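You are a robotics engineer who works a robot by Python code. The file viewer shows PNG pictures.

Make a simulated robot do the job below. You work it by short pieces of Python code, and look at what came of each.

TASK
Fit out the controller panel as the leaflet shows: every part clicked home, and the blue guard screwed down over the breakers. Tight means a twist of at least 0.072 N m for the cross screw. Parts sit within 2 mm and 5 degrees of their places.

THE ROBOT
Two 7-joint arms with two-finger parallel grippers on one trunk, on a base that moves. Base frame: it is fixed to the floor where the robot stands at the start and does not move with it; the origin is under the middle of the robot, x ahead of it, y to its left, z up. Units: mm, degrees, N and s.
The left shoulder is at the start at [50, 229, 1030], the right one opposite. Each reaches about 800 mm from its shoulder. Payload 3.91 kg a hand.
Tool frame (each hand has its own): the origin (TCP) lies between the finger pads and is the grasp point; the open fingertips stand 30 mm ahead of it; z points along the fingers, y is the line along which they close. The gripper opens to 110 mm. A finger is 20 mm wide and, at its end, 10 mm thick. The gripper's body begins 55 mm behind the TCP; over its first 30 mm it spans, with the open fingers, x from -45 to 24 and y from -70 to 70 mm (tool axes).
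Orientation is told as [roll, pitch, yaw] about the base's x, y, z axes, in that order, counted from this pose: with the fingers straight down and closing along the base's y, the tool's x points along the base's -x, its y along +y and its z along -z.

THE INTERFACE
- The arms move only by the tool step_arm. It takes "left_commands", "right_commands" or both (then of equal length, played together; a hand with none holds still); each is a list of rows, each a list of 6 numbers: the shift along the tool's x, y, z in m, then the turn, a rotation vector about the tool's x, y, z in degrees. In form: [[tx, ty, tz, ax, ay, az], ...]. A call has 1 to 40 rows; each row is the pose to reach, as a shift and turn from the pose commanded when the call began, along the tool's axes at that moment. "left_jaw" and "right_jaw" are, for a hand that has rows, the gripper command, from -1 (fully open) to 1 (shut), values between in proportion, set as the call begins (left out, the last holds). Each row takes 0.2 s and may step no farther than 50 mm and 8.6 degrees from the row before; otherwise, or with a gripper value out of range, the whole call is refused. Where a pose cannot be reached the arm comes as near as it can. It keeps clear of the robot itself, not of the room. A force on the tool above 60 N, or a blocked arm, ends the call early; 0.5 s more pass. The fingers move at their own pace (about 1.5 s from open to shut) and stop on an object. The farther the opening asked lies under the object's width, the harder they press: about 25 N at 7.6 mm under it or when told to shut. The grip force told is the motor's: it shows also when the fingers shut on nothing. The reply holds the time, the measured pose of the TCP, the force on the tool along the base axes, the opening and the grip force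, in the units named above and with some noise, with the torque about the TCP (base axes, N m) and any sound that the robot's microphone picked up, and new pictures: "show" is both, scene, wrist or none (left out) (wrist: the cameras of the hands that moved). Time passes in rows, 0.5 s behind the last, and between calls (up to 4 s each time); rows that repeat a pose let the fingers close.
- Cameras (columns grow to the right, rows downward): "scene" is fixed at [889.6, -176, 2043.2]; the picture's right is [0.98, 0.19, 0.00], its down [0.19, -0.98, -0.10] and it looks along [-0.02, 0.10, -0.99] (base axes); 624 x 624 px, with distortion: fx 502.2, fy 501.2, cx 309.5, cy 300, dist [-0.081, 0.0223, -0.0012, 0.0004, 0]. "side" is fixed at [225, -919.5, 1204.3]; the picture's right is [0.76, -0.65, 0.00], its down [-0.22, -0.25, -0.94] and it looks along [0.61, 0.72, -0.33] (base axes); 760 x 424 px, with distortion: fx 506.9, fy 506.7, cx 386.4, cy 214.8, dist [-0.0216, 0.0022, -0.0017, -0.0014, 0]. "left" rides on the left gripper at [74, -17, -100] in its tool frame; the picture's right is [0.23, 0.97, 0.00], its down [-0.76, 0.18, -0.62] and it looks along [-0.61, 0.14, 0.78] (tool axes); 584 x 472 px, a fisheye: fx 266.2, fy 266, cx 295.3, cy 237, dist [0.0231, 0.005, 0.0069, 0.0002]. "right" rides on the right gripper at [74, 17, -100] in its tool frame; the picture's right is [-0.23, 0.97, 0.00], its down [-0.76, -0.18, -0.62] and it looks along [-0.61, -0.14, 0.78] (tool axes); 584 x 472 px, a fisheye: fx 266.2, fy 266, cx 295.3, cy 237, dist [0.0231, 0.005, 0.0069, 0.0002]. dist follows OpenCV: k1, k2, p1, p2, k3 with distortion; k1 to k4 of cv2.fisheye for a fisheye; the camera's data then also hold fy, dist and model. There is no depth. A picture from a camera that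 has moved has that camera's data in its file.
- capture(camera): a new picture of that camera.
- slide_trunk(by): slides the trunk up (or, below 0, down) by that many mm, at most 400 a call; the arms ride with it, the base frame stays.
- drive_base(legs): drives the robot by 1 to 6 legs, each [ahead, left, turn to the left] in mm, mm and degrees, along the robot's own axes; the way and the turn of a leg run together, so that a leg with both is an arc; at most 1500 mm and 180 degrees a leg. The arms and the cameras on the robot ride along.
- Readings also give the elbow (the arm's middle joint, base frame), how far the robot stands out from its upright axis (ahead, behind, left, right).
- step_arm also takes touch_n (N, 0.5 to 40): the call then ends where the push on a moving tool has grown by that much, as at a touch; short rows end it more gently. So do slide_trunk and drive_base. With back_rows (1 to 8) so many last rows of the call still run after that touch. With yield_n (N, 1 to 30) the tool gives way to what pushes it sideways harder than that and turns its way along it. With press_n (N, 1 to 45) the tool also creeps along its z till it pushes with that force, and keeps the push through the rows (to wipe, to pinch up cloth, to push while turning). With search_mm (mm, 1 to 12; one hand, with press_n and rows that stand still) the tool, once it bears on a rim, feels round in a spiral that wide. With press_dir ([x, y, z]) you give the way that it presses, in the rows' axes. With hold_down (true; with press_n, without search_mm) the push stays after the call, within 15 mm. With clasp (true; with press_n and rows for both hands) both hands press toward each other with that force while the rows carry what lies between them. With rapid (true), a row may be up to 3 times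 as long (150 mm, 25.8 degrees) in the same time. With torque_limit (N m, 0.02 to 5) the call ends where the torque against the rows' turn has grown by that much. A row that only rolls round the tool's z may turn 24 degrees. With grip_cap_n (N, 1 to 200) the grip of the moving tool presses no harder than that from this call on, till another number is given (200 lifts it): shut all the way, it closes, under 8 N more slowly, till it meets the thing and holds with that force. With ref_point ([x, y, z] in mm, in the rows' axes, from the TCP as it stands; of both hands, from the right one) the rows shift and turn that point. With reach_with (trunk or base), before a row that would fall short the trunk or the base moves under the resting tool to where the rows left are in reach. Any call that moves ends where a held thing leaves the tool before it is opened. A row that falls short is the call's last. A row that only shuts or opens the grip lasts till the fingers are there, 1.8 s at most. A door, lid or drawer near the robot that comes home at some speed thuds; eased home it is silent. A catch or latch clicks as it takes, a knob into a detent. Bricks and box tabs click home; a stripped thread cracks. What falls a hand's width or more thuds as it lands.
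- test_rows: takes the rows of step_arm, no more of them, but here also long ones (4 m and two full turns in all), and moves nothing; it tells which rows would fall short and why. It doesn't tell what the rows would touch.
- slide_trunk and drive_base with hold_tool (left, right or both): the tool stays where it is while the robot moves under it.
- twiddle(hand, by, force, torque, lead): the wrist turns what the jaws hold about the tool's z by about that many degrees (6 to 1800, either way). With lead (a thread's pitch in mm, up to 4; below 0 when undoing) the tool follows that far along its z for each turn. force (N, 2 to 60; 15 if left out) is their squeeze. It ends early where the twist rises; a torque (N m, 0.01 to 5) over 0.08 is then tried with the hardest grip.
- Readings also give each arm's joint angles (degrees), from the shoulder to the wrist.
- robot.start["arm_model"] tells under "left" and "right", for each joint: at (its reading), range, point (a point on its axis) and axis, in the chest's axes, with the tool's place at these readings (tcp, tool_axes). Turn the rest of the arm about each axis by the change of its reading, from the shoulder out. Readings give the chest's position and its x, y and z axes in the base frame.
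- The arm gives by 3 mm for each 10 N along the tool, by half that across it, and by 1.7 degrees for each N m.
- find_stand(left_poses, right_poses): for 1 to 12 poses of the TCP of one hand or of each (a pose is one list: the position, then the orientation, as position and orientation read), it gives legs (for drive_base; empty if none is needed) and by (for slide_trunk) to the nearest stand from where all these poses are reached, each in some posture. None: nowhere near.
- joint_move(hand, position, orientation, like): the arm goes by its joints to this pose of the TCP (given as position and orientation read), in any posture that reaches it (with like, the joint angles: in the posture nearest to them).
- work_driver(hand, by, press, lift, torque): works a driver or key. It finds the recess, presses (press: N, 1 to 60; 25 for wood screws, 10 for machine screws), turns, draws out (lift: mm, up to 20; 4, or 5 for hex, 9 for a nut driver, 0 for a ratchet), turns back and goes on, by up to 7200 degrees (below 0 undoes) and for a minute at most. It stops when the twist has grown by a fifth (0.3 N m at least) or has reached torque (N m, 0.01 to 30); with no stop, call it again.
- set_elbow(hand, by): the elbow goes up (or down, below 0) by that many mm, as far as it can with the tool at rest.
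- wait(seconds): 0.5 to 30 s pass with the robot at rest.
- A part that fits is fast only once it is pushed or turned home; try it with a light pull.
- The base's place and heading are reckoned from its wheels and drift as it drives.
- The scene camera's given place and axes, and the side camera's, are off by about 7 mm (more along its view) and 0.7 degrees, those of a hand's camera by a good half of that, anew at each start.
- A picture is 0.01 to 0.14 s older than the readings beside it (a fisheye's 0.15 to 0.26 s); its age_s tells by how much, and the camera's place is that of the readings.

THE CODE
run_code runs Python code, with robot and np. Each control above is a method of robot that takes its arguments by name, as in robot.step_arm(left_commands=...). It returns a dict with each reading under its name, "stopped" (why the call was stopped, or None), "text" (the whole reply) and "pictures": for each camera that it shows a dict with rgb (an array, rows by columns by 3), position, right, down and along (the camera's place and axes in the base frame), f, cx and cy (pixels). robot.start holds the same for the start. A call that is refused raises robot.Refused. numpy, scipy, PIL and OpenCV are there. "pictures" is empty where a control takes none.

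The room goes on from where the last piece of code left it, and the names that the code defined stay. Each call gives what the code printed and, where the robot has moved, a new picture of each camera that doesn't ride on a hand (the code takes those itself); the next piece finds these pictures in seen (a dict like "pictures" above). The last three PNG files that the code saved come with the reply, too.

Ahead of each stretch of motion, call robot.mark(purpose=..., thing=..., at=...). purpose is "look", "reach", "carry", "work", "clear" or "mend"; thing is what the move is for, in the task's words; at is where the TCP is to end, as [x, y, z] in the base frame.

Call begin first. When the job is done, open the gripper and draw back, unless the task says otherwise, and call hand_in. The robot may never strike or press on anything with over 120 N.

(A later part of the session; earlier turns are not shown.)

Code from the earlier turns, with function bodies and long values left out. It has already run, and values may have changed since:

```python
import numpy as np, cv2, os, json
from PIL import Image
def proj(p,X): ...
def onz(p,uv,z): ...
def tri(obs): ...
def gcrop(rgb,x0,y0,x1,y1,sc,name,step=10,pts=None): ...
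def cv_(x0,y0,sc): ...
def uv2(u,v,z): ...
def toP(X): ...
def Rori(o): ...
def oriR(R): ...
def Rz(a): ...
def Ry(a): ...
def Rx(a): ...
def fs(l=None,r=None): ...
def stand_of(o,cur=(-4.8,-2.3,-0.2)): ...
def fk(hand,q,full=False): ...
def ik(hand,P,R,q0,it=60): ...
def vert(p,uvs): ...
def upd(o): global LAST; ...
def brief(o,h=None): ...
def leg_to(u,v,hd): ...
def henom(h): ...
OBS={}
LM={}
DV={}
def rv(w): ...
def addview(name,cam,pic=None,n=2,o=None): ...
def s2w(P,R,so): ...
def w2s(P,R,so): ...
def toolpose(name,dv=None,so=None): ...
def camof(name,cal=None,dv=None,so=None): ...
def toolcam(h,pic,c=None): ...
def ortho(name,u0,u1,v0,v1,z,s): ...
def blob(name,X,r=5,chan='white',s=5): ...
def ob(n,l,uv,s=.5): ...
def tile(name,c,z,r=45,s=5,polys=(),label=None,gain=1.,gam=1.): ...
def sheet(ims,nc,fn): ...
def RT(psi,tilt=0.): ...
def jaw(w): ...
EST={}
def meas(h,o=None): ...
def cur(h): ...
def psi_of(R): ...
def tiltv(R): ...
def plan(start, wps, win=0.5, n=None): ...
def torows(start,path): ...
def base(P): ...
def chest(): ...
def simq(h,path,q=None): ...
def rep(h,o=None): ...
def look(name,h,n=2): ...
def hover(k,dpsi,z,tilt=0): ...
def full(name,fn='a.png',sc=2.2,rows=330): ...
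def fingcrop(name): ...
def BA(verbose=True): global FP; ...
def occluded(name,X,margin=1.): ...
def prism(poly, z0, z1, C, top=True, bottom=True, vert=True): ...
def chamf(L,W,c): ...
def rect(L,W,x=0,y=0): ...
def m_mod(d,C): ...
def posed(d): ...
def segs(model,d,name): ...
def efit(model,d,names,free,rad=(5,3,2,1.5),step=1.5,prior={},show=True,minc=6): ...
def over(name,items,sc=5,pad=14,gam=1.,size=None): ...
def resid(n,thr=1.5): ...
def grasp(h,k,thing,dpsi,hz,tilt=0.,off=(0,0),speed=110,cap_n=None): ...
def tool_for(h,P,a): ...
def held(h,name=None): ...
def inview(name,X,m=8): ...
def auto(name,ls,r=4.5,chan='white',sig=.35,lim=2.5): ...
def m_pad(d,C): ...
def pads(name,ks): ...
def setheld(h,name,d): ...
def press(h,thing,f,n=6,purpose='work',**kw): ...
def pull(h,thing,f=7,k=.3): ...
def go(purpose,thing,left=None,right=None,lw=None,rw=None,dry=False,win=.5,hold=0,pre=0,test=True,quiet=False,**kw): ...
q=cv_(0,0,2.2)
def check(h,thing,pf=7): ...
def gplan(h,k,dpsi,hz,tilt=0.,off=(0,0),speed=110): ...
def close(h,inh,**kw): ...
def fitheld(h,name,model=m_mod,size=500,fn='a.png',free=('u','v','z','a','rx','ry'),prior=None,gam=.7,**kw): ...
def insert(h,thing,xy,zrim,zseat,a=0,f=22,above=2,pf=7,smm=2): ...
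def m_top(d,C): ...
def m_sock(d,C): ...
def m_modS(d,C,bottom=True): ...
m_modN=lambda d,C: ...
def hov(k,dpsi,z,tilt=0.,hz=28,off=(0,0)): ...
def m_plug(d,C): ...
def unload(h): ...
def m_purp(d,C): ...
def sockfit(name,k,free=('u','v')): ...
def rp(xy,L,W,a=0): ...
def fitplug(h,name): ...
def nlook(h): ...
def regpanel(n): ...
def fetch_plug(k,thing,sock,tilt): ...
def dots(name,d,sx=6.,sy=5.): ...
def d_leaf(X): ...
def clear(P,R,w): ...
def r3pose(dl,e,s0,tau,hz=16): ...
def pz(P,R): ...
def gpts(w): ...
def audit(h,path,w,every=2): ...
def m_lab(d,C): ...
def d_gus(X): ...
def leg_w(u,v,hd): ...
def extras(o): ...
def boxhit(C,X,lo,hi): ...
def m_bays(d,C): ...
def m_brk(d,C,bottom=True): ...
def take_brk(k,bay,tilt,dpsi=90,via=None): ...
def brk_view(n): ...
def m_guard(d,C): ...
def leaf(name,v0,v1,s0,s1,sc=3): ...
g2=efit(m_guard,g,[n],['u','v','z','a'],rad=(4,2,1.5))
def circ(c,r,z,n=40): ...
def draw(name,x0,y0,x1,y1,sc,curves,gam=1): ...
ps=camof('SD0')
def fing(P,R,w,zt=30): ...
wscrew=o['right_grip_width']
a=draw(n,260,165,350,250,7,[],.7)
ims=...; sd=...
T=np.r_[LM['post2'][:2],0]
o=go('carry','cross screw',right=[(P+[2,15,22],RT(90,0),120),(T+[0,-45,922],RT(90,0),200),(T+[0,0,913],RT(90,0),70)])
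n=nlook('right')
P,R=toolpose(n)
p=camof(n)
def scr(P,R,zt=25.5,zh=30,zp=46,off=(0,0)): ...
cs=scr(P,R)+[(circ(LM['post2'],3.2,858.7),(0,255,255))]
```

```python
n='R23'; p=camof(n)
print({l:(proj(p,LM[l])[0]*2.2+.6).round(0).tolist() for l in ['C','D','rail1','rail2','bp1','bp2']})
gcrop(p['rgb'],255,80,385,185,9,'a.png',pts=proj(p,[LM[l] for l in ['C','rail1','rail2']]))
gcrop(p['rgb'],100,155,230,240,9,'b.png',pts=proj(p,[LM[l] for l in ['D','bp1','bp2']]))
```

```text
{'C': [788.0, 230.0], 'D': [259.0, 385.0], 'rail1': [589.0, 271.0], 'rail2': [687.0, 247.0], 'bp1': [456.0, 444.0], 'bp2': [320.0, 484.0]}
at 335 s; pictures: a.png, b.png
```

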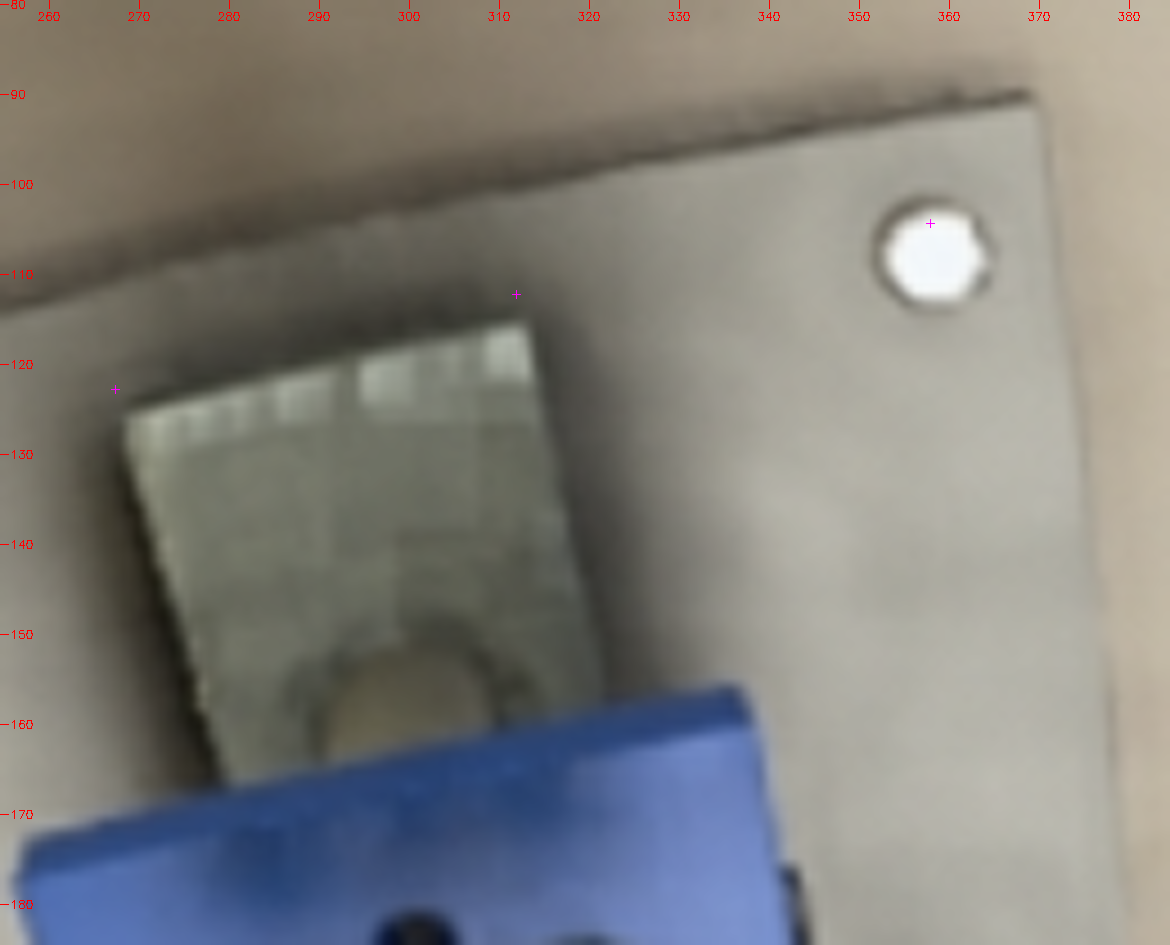

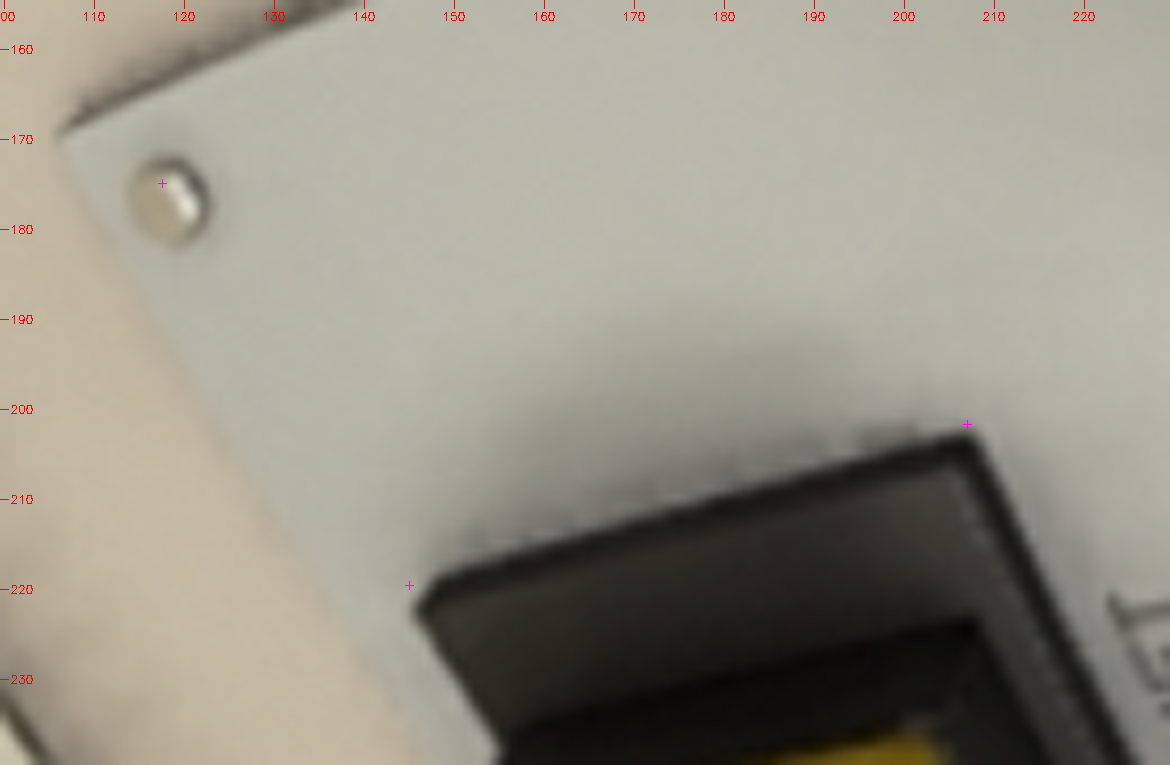

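```python
n=nlook('right'); p=camof(n); print(toolpose(n)[0].round(2), np.abs(p['rgb'].astype(float)-camof('R23')['rgb'])[80:185,255:385].mean())
print(auto(n,['C'],lim=4)); print(OBS.get((n,'C')))
ob(n,'D',(118.3,177.0),.5); ob(n,'rail1',(268.3,125.7),.7); ob(n,'rail2',(312.9,115.3),.7); ob(n,'bp2',(145.3,222.0),.8)
gcrop(p['rgb'],255,80,385,200,8,'a.png',pts=[OBS[(n,l)][:2] for l in ['C','rail1','rail2']])
BA(False); print(resid(n,0)); P,R=toolpose(n); print(P.round(2),R[:,2].round(4),DV[n].round(2))
p=camof(n)
for z in(857.5,858.7,860): print(z,onz(p,[(300.9,184.8)],z).round(2))
print(LM['post2'].round(2))
```

```text
R24 dis [-0.26  0.46  0.87  0.17 -0.11 -0.16]
[743.6  -52.07 913.77] 10.453748473748474
[('C', [-0.0, 3.0])]
[358.47 108.08   0.35]
{'C': [-0.1, -0.7], 'D': [0.0, 0.0], 'rail1': [-0.2, -0.1], 'rail2': [-0.3, -0.1], 'bp2': [0.5, -0.4]}
[743.61 -54.07 913.21] [-0.  0. -1.] [ 0.02 -1.73 -0.55 -0.05  0.    0.02]
857.5 [[744.7  -52.82 857.5 ]]
858.7 [[744.59 -53.44 858.7 ]]
860 [[744.47 -54.11 860.  ]]
[744.46 -52.4  850.47]
at 335 s; pictures: a.png
```

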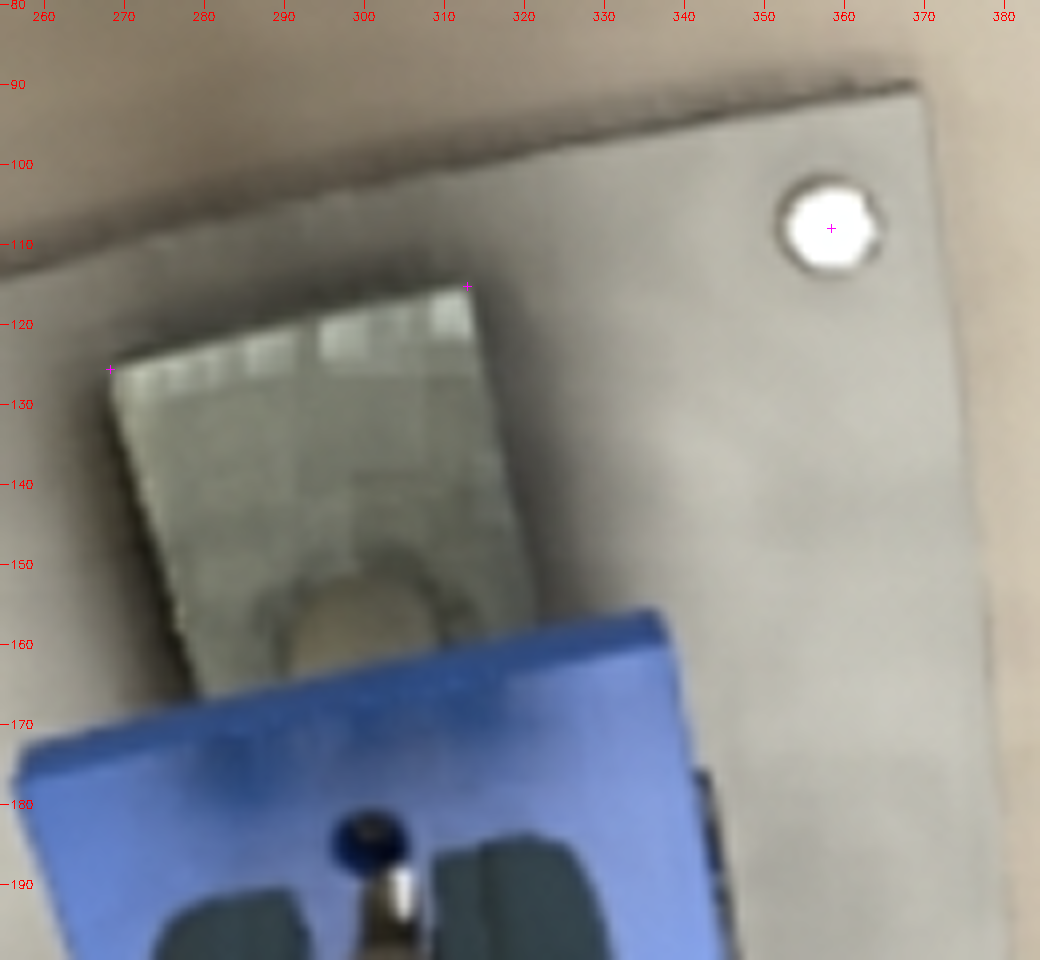

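```python
P,R=cur('right'); T=P+[1.1,1.15,0]
o=go('carry','cross screw',right=[(np.r_[T[:2],909],RT(90,0),15),(np.r_[T[:2],892],RT(90,0),12)],win=.3,touch_n=3)
n=nlook('right'); print(auto(n,['C'],lim=4.5)); P2,R2=toolpose(n); print(P2.round(2))
cs=scr(P2,R2)
sheet([draw(n,270,165,335,240,10,[],.7),draw(n,270,165,335,240,10,cs,.7)],2,'b.png'); full(n,'a.png')
```

```text
t336.5 right P [744.64 -50.49 903.  ] psi 90.2 z [-0.1  0.2] dCMD [-0.06  2.42 11.  ] F [0.48 0.13 0.8 ] M [ 0.01 -0.02 -0.03] w 8.2 g 25.3 q [87, 45, -86, 125, 90, -93, -22]
  >> {'stopped': "stopped in row 7 (right hand): the force on the tool changed by as much as was asked; the commanded pose now lies on the row's line, as far along as the tool got"}
R25 dis [ 0.67 -0.64  1.17  0.01 -0.15 -0.16]
[('C', [-0.4, 0.8])]
[744.96 -50.82 902.41]
at 336 s; pictures: scene, side, b.png, a.png
```

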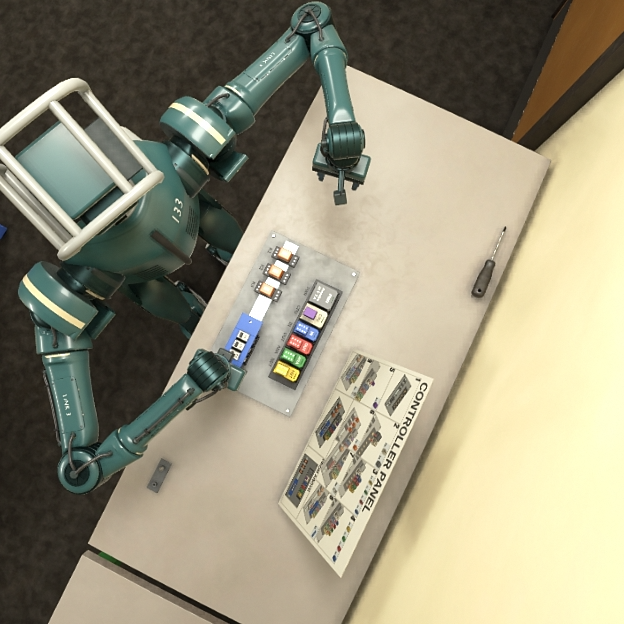

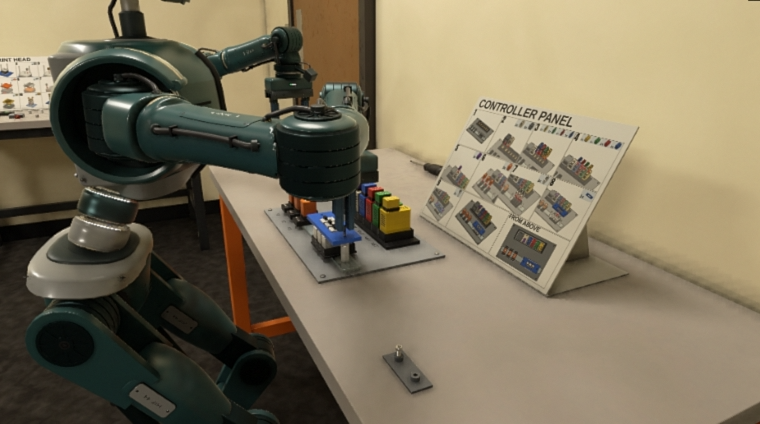

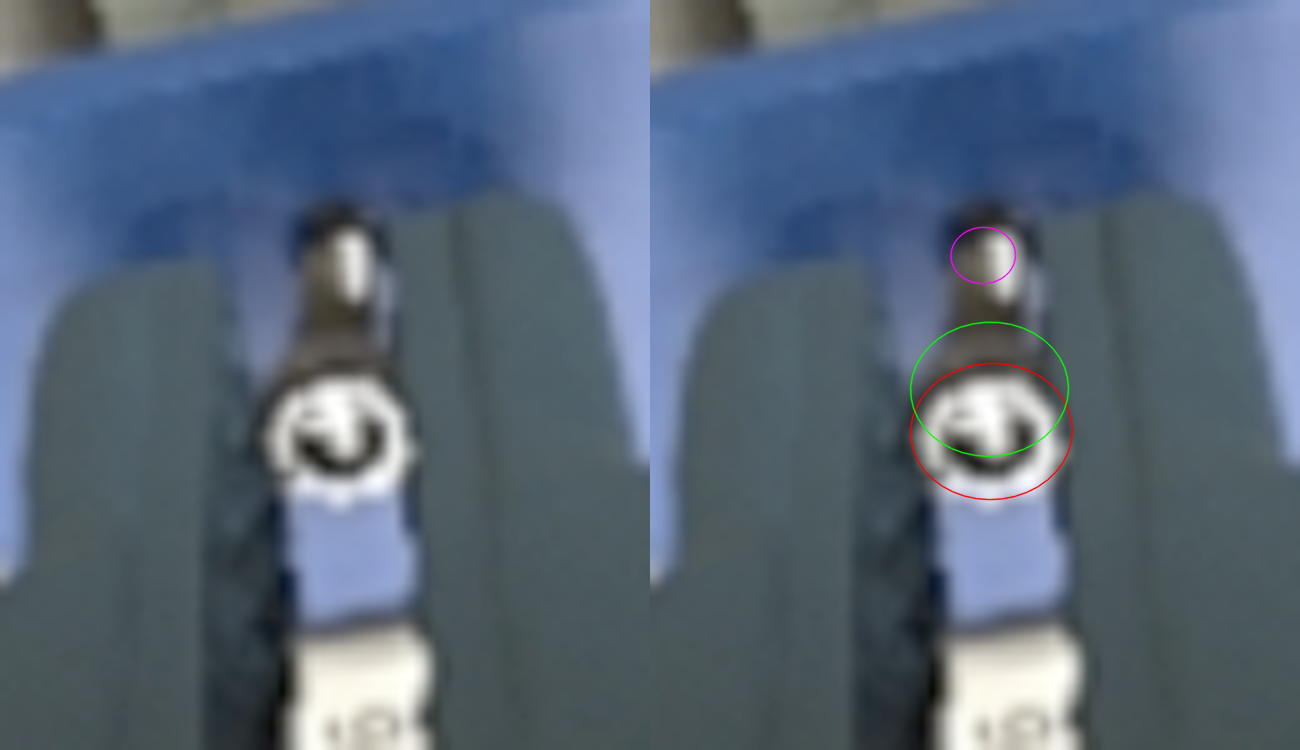

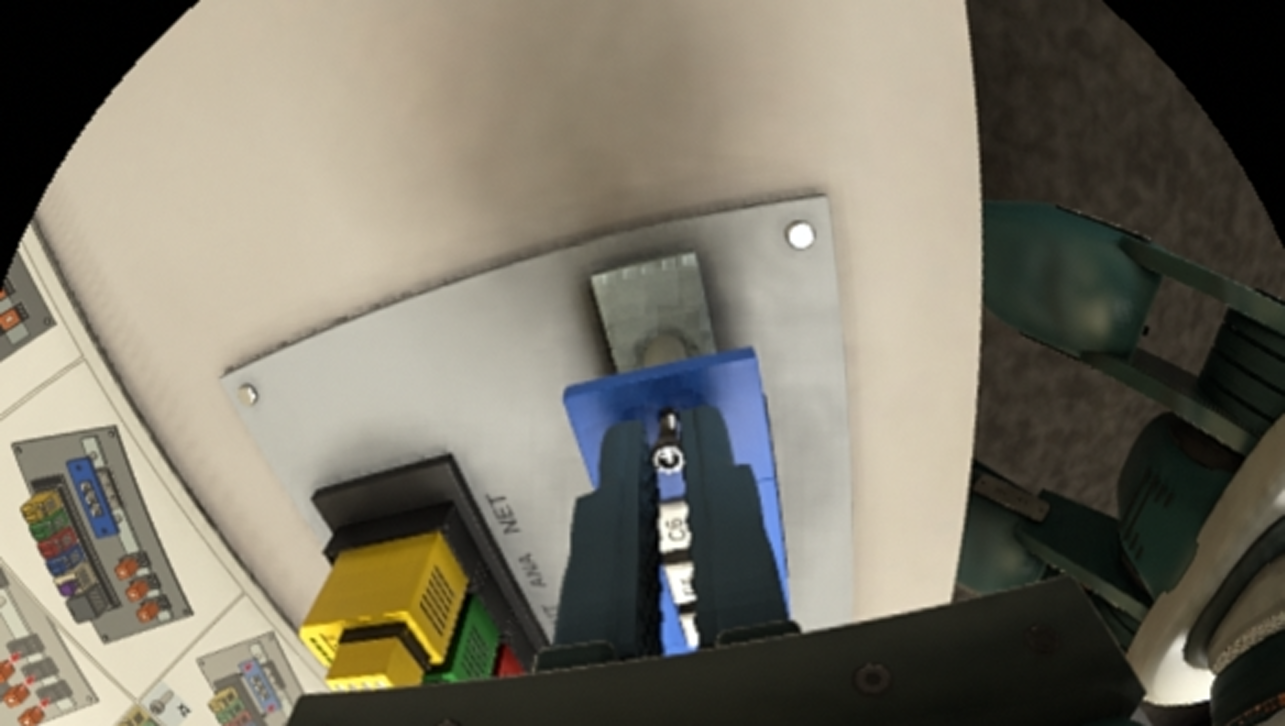

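```python
n='R25'; p=camof(n)
ob(n,'D',q(247,394.5),.6); ob(n,'rail1',q(590,275),.8); ob(n,'rail2',q(695,252),.8)
gcrop(p['rgb'],250,90,380,205,8,'a.png',pts=[OBS[(n,l)][:2] for l in ['C','rail1','rail2']])
BA(False); print(resid(n,0)); P,R=toolpose(n); print(P.round(2),R[:,2].round(4),DV[n].round(2))
p=camof(n)
G=dict(g2); G.update(z=850.6,H=7.5)
def m_guard2(d,C):
    r=rect(d['L'],d['W']); S=[(np.r_[r[i],d['H']],np.r_[r[(i+1)%4],d['H']]) for i in range(4)]; out=[]
    for a,b in S:
        nr_=np.array([b[1]-a[1],a[0]-b[0]]); f=nr_@(C[:2]-a[:2])/np.linalg.norm(nr_)
        out.append((a,b))
        if f>40: out.append((a-[0,0,d['H']],b-[0,0,d['H']]))
    return out
G.update(rx=0,ry=0)
G=efit(m_guard2,G,['R24','R25','L33'],['u','v','a','H','L','W'],rad=(2.5,2,1.5))
for m,uv in(('R24',(300.9,184.8)),('L31',(319.5,82.3)),('L33',q(684,162)),('L33',q(602,512)),('L31',(270.3,280.1))): print(m,onz(camof(m),[uv],G['z']+G['H']).round(2))
print(tri([(camof('R24'),(300.9,184.8)),(camof('L31'),(319.5,82.3)),(camof('L33'),q(684,162))]))
hz=G['z']+G['H']; hc=onz(camof('R24'),[(300.9,184.8)],hz)[0]
cs=scr(P,R,zp=P[2]-hz)+[(circ(hc,3.1,hz),(0,255,255))]
sheet([draw(n,285,175,320,215,18,[],.6),draw(n,285,175,320,215,18,cs,.6)],2,'b.png')
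```

```text
{'C': [-0.2, -0.3], 'D': [0.3, 0.1], 'rail1': [0.4, 0.6], 'rail2': [-0.2, 0.2]}
[745.17 -51.19 902.08] [-0.  0. -1.] [ 0.19 -0.32 -0.33 -0.01 -0.    0.03]
{'u': 744.7, 'v': 8.99, 'a': 90.05, 'H': 7.96, 'L': 148.84, 'W': 53.74} n 324 mad 0.16
R24 [[744.59 -53.38 858.56]]
L31 [[745.19 -53.11 858.56]]
L33 [[745.31 -53.48 858.56]]
L33 [[744.89  71.15 858.56]]
L31 [[744.68  71.54 858.56]]
(array([745.01, -53.19, 857.9 ]), [array([-0.6, -0.1]), array([ 0.3, -0.2]), array([0.3, 0.5])])
at 336 s; pictures: a.png, b.png
```

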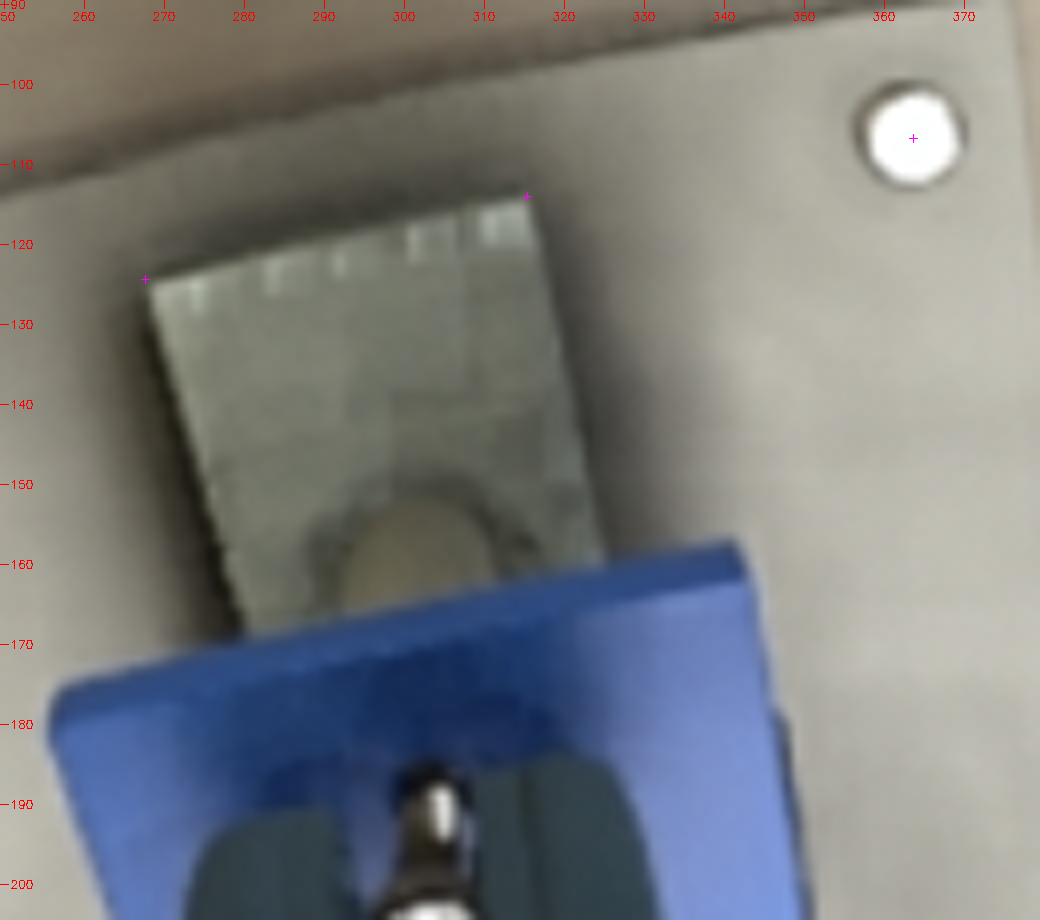

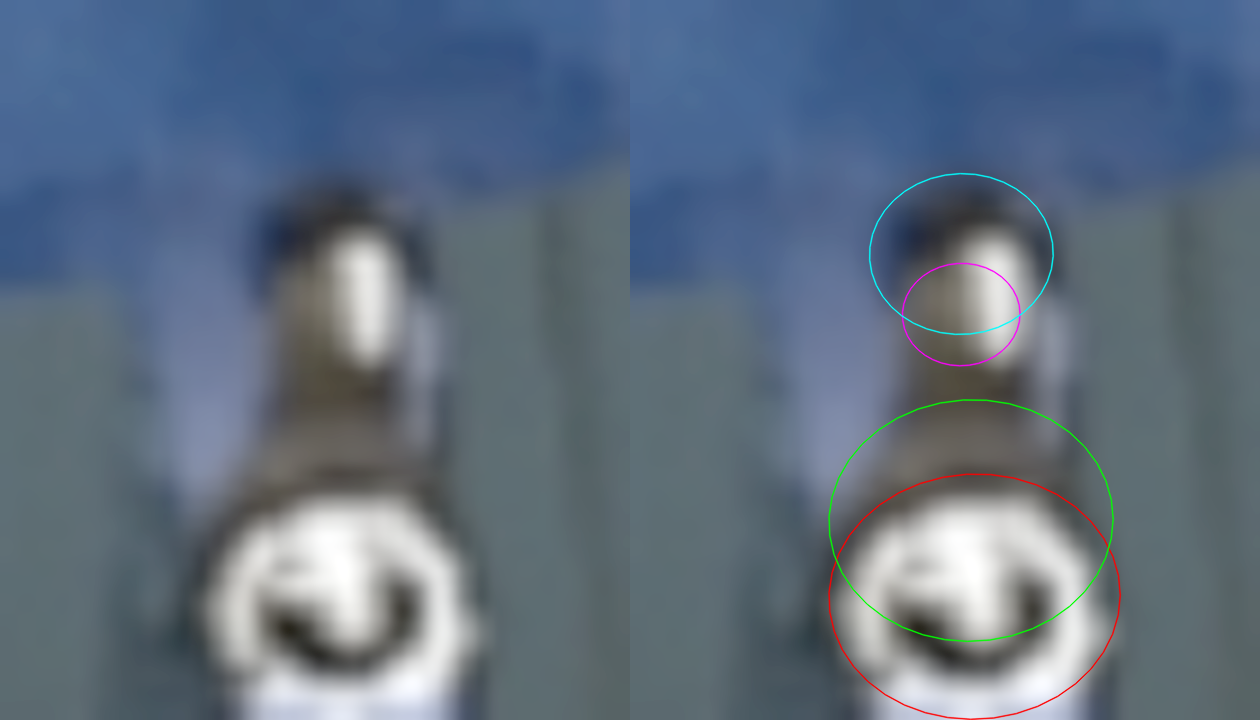

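```python
P,R=cur('right'); T=P+[-.2,-1.4,0]
o=go('carry','cross screw',right=[(T+[0,0,.5],RT(90,0),5),(np.r_[T[:2],892],RT(90,0),10)],win=.2,touch_n=3)
n=nlook('right'); print(auto(n,['C'],lim=4.5)); P2,R2=toolpose(n); print(P2.round(2))
cs=scr(P2,R2,zp=P2[2]-hz)+[(circ(hc,3.1,hz),(0,255,255))]
sheet([draw(n,280,175,325,225,14,[],.6),draw(n,280,175,325,225,14,cs,.6)],2,'b.png')
```

```text
t338.4 right P [746.21 -53.23 892.7 ] psi 89.7 z [-0.  -0.3] dCMD [ 1.24 -0.64  0.7 ] F [ 0.97  0.26 -0.2 ] M [-0.03  0.    0.  ] w 8.2 g 25.1 q [86, 45, -86, 126, 88, -92, -21]
R26 dis [-0.65  0.98 -0.07 -0.06 -0.05 -0.24]
[('C', [1.0, -0.4])]
[745.72 -52.9  892.73]
at 338 s; pictures: scene, side, b.png
```

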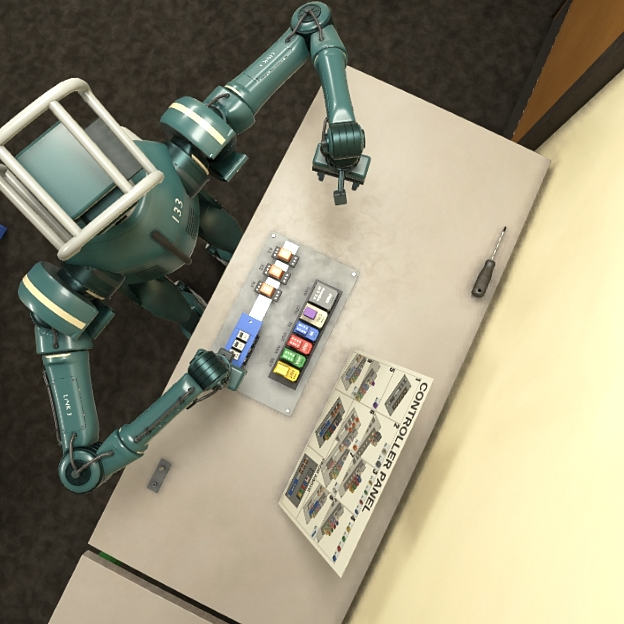

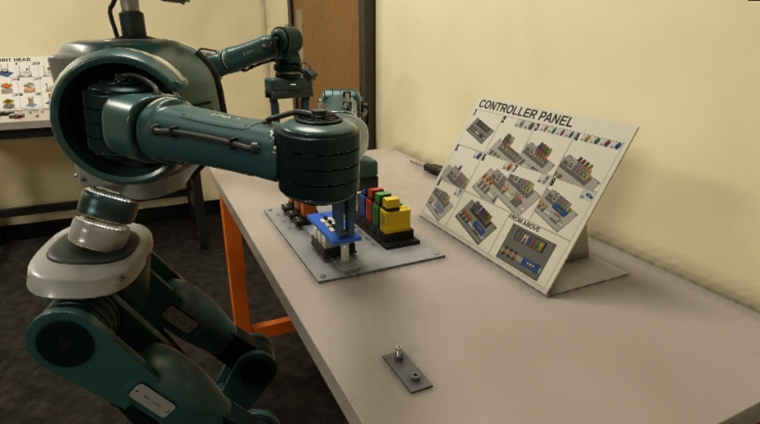

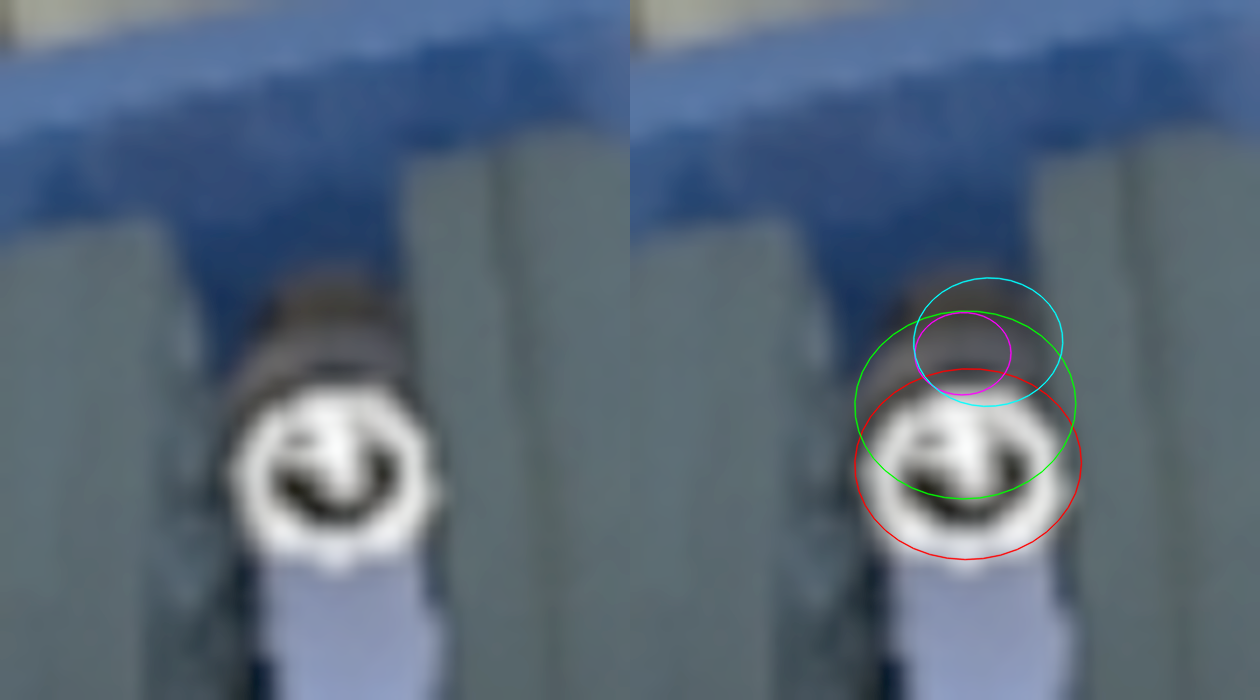

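```python
o=press('right','cross screw',4,n=4)
n=nlook('right'); print(auto(n,['C'],lim=4.5)); P2,R2=toolpose(n); print(P2.round(2))
cs=scr(P2,R2,zp=P2[2]-hz)+[(circ(hc,3.1,hz),(0,255,255))]
sheet([draw(n,280,175,325,225,14,[],.6),draw(n,280,175,325,225,14,cs,.6)],2,'b.png'); print(o['text'])
```

```text
t339.3 right P [745.02 -53.03 891.3 ] psi 89.7 z [ 0.1 -0.2] dCMD [ 0.05 -0.44 -0.7 ] F [-1.61  1.74  5.  ] M [ 0.05  0.03 -0.02] w 8.2 g 24.9 q [85, 45, -86, 126, 87, -92, -21]
R27 dis [-2.32  0.64  0.35 -0.12  0.03 -0.08]
[('C', [0.2, 0.8])]
[744.7  -51.86 891.12]
clock: 339.3
left_position: [881.2, 224.2, 989.1]
left_orientation: [0.0, -0.4, 84.6]
left_wrist_force: [0.2, 0.1, -0.5]
left_mean force: [-0.35, -0.04, -0.02]
left_torque: [-0.03, 0.02, 0.0]
left_grip_width: 66.2
left_gripper_force: 0.1
left_joint angles: [100.2, 88.6, -79.9, 131.5, -76.2, 105.3, -23.6]
left_elbow: [772.5, 490.1, 1095.8]
right_position: [708.3, -240.0, 891.3]
right_orientation: [-0.1, 0.2, 74.8]
right_wrist_force: [-1.1, 2.1, 5.0]
right_mean force: [-0.25, 0.84, 1.59]
right_torque: [0.06, 0.02, -0.02]
right_grip_width: 8.2
right_gripper_force: 24.9
right_joint angles: [85.3, 44.8, -86.5, 125.6, 87.2, -92.2, -21.3]
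right_elbow: [513.9, -468.3, 1073.1]
right joints allow a turn about the tool's z of: [190.0, -150.0]
trunk travel left (down, up): [-309.0, 194.0]
robot x, y, heading: [458.3, 42.5, -27.2]
stands out: [412.0, 295.0, 601.0, 493.0]
chest position: [459.3, 47.6, 1087.6]
chest axes: [[0.8904, -0.4552, 0.0005], [0.4552, 0.8904, -0.0003], [-0.0003, 0.0005, 1.0]]
stops so far: 1
at 339 s; pictures: scene, side, b.png
```

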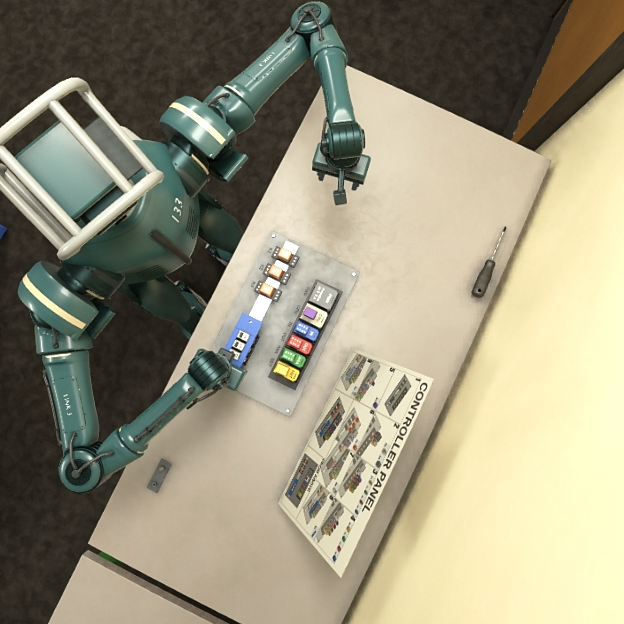

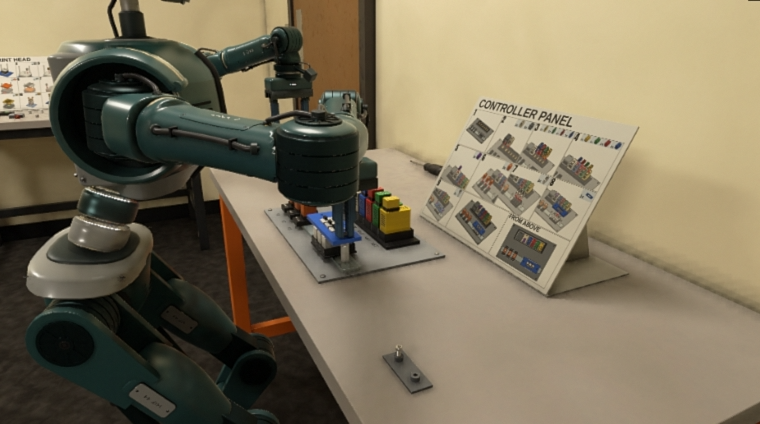

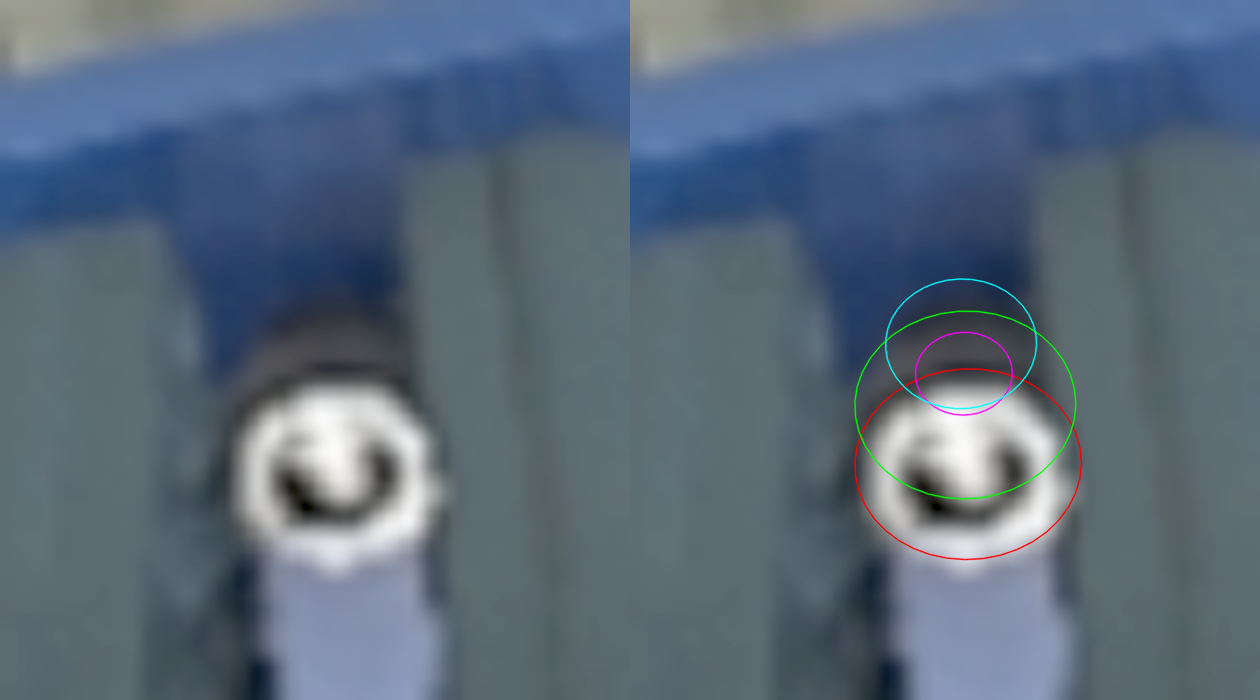

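```python
P,R=cur('right')
robot.mark(purpose='work',thing='cross screw',at=base(P-[0,0,2]))
o=upd(robot.step_arm(right_commands=[[0,0,-.0013,0,0,0]])); EST['right']=None; rep('right',o)
o=upd(robot.twiddle(hand='right',by=1080,force=15,torque=.1,lead=.45)); EST['right']=None; rep('right',o); extras(o); print(o['text'])
n=nlook('right'); print(auto(n,['C'],lim=4.5)); P2,R2=toolpose(n); print(P2.round(2))
cs=scr(P2,R2,zp=P2[2]-hz)+[(circ(hc,3.1,hz),(0,255,255))]
sheet([draw(n,280,175,325,225,14,[],.6),draw(n,280,175,325,225,14,cs,.6)],2,'b.png'); full(n,'a.png')
```

```text
t339.7 right P [744.99 -52.93 891.3 ] psi 89.7 z [-0.  -0.2] dCMD [ 0.02 -0.34 -0.7 ] F [-0.51 -0.03  2.3 ] M [0.01 0.02 0.  ] w 8.2 g 25.2 q [85, 45, -86, 126, 87, -92, -21]
t401.3 right P [744.46 -52.87 889.9 ] psi 89.0 z [0.71 0.49] dCMD [-0.51 -0.28 -2.1 ] F [ 0.48  0.54 -0.3 ] M [-0.02  0.01 -0.01] w 15.1 g 0.0 q [66, 42, -65, 126, 79, -106, -22]
  >> {'fingers rolled': 1080.0, 'strokes': 8}
clock: 401.3
left_position: [881.4, 223.9, 989.1]
left_orientation: [0.1, -0.5, 84.6]
left_wrist_force: [0.6, -0.5, 0.3]
left_mean force: [0.13, -0.03, -0.13]
left_torque: [0.04, -0.02, -0.01]
left_grip_width: 66.2
left_gripper_force: 0.0
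left_joint angles: [100.2, 88.6, -79.9, 131.5, -76.2, 105.4, -23.6]
left_elbow: [772.5, 490.1, 1095.8]
right_position: [707.8, -239.7, 889.9]
right_orientation: [-0.7, -0.5, 74.1]
right_wrist_force: [0.6, 0.4, -0.3]
right_mean force: [-0.17, 0.2, -0.18]
right_torque: [-0.02, 0.02, -0.01]
right_grip_width: 15.1
right_gripper_force: 0.0
right_joint angles: [65.7, 41.9, -65.1, 126.2, 79.4, -106.1, -22.5]
right_elbow: [512.3, -453.2, 997.1]
trunk travel left (down, up): [-309.0, 194.0]
robot x, y, heading: [458.3, 42.5, -27.2]
stands out: [411.0, 295.0, 601.0, 491.0]
chest position: [459.6, 47.2, 1087.5]
chest axes: [[0.8904, -0.4552, 0.0], [0.4552, 0.8904, 0.0], [0.0, 0.0, 1.0]]
stops so far: 1
fingers rolled: 1080.0
strokes: 8
R28 dis [ 0.46 -0.53 -0.15  0.01 -0.16 -0.2 ]
[('C', [0.4, 0.4])]
[744.71 -53.1  889.98]
at 401 s; pictures: scene, side, b.png, a.png
```

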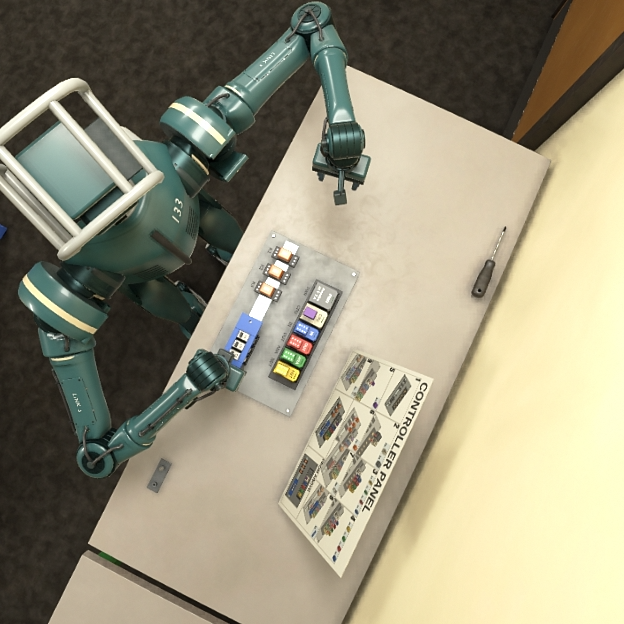

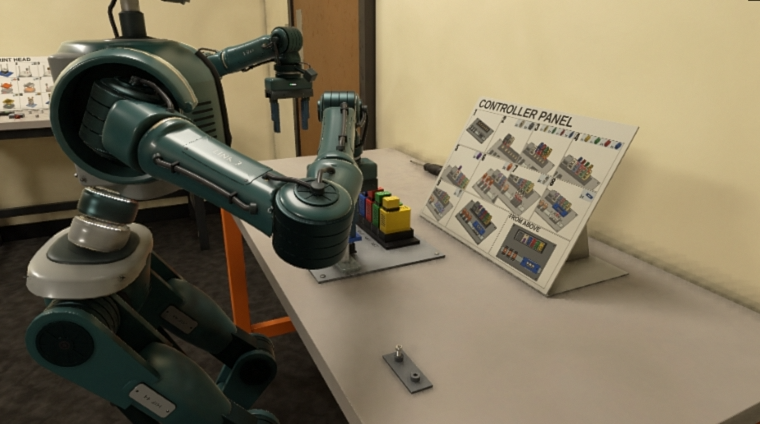

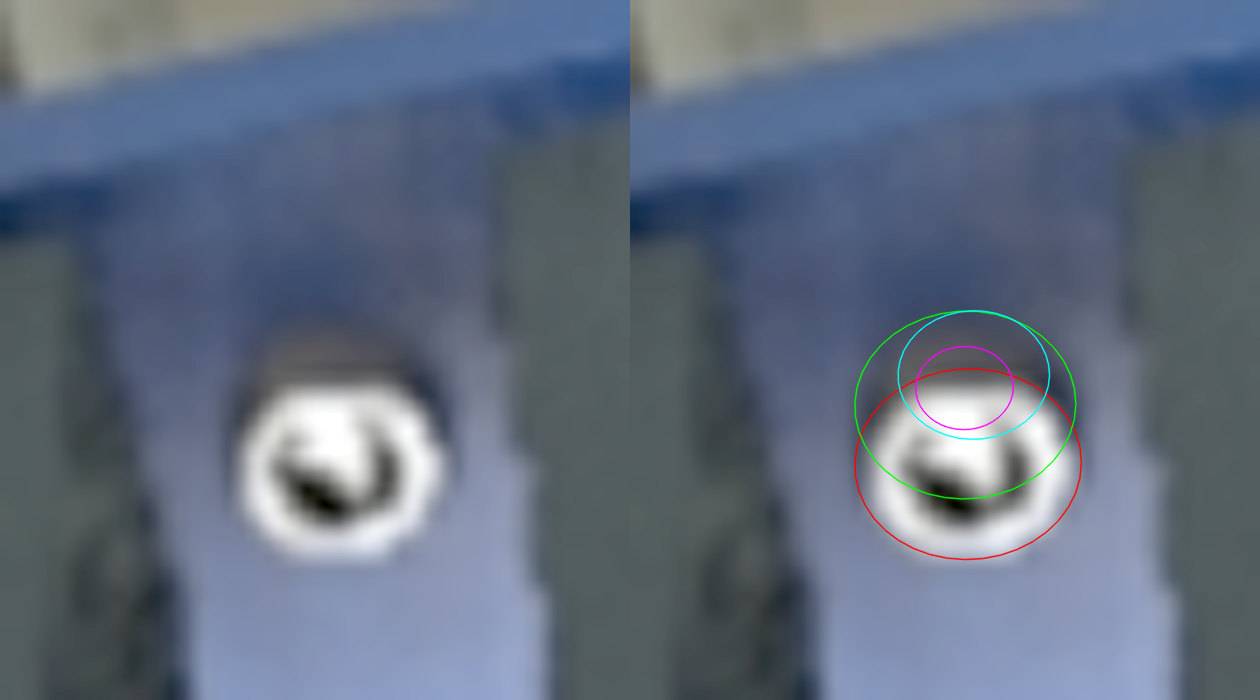

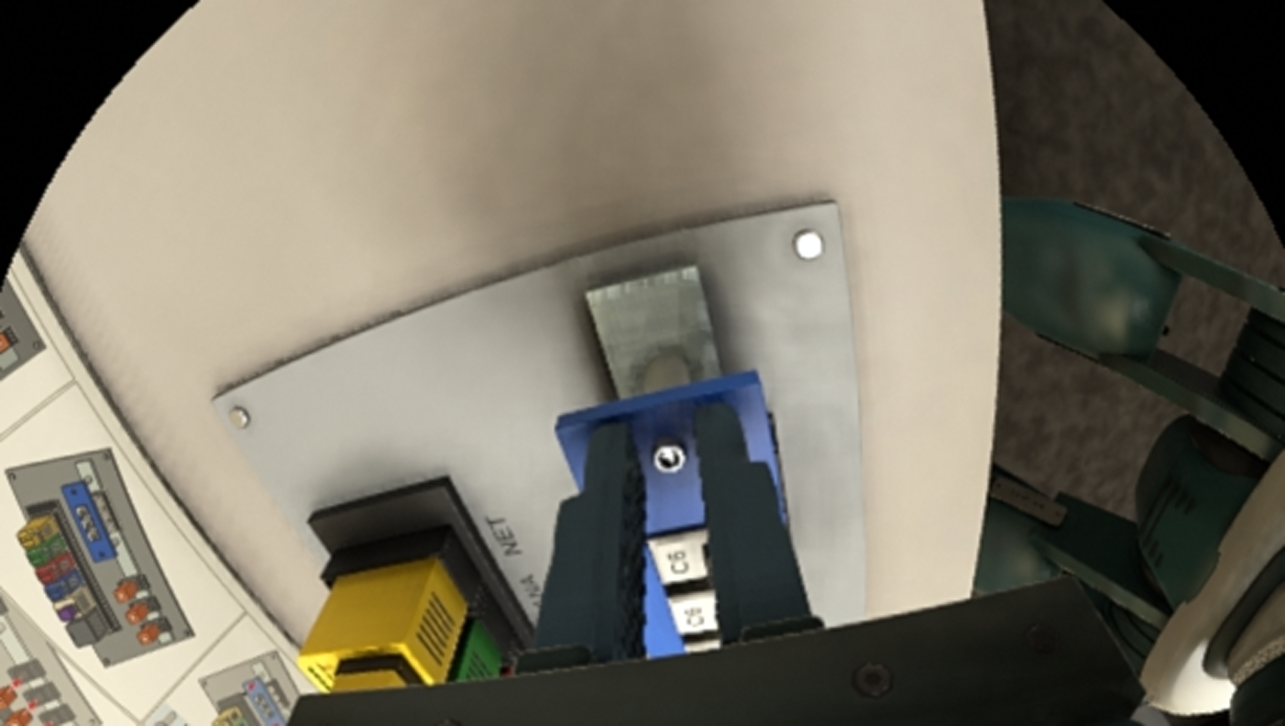

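```python
def refine(n,ref,ls,r=6):
    # carry landmark picks from view ref to view n by matching patches warped through the landmark's level plane
    pa,pb=camof(ref),camof(n); out={}
    for l in ls:
        if (ref,l) not in OBS: continue
        X=onz(pa,[OBS[(ref,l)][:2]],LM[l][2])[0]; s=4
        def patch(p,rr):
            g=np.arange(-rr,rr+.01,1/s); U,V=np.meshgrid(g,g,indexing='ij'); uv=proj(p,np.c_[U.ravel()+X[0],V.ravel()+X[1],np.full(U.size,X[2])]).reshape(*U.shape,2).astype(np.float32)
            return cv2.remap(p['rgb'].astype(np.float32).mean(2),uv[...,0],uv[...,1],cv2.INTER_CUBIC)
        m=cv2.matchTemplate(patch(pb,r+4),patch(pa,r),cv2.TM_CCOEFF_NORMED); i,j=np.unravel_index(m.argmax(),m.shape)
        if m.max()>.8 and 0<i<m.shape[0]-1 and 0<j<m.shape[1]-1:
            sp=lambda a,b,c:.5*(a-c)/(a-2*b+c); d=(np.array([i+sp(*m[i-1:i+2,j]),j+sp(*m[i,j-1:j+2])])/s-4)
            ob(n,l,proj(pb,X+np.r_[d,0])[0],.4); out[l]=d.round(2).tolist()
    return out
for m in('R26','R27','R28'): print(m,refine(m,'R25',['C','D','rail1','rail2'],7))
BA(False)
def headuv(n,c=(304,208),R_=11):
    im=camof(n)['rgb'].astype(np.float32); x0,y0=int(c[0]-R_),int(c[1]-R_); s=8
    cr=cv2.resize(im[y0:y0+2*R_+1,x0:x0+2*R_+1],None,fx=s,fy=s,interpolation=cv2.INTER_CUBIC)
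    m=(cr[...,0]>.72*np.percentile(cr[...,0],97)).astype(np.uint8); cn,_=cv2.findContours(m,cv2.RETR_EXTERNAL,cv2.CHAIN_APPROX_NONE); cn=max(cn,key=cv2.contourArea); h_=cv2.convexHull(cn); M=cv2.moments(h_)
    return np.array([M['m10']/M['m00'],M['m01']/M['m00']])/s-.5+.5/s+[x0,y0], 2*np.sqrt(M['m00']/np.pi)/s
for m in('R25','R26','R27','R28'):
    uv,dm=headuv(m); P,R=toolpose(m); p=camof(m)
    print(m,P.round(2),uv.round(2),round(dm,2),'head at z=tcp-25.5',onz(p,[uv],P[2]-25.5)[0].round(2),'at 864',onz(p,[uv],864.)[0].round(2))
for m in('R27','R28'): efit(m_guard2,G,[m],['u','v','a'],rad=(2.5,2,1.5),prior={'a':.3})
```

```text
R26 {'C': [1.14, -0.68], 'D': [0.73, -1.0], 'rail1': [1.19, -0.8], 'rail2': [0.71, -0.32]}
R27 {'C': [0.32, 0.47], 'D': [1.62, 0.65], 'rail1': [0.71, 0.46], 'rail2': [0.75, 0.47]}
R28 {'C': [0.54, 0.11], 'D': [1.71, -0.02], 'rail1': [1.13, -0.02], 'rail2': [0.6, 0.04]}
R25 [745.2  -51.19 902.19] [303.71 208.91] 12.61 head at z=tcp-25.5 [745.25 -50.37 876.69] at 864 [746.62 -42.28 864.  ]
R26 [744.88 -52.29 892.86] [303.58 208.84] 12.6 head at z=tcp-25.5 [745.04 -51.72 867.36] at 864 [745.43 -49.61 864.  ]
R27 [744.2  -52.1  890.56] [303.75 208.7 ] 12.41 head at z=tcp-25.5 [744.31 -51.55 865.06] at 864 [744.43 -50.89 864.  ]
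R28 [744.09 -52.93 889.41] [303.9  208.31] 12.37 head at z=tcp-25.5 [744.31 -52.33 863.91] at 864 [744.29 -52.39 864.  ]
{'u': 744.33, 'v': 9.16, 'a': 90.23} n 80 mad 0.13
{'u': 744.09, 'v': 9.15, 'a': 90.61} n 71 mad 0.12
at 401 s; pictures: none, as the robot has not moved
```

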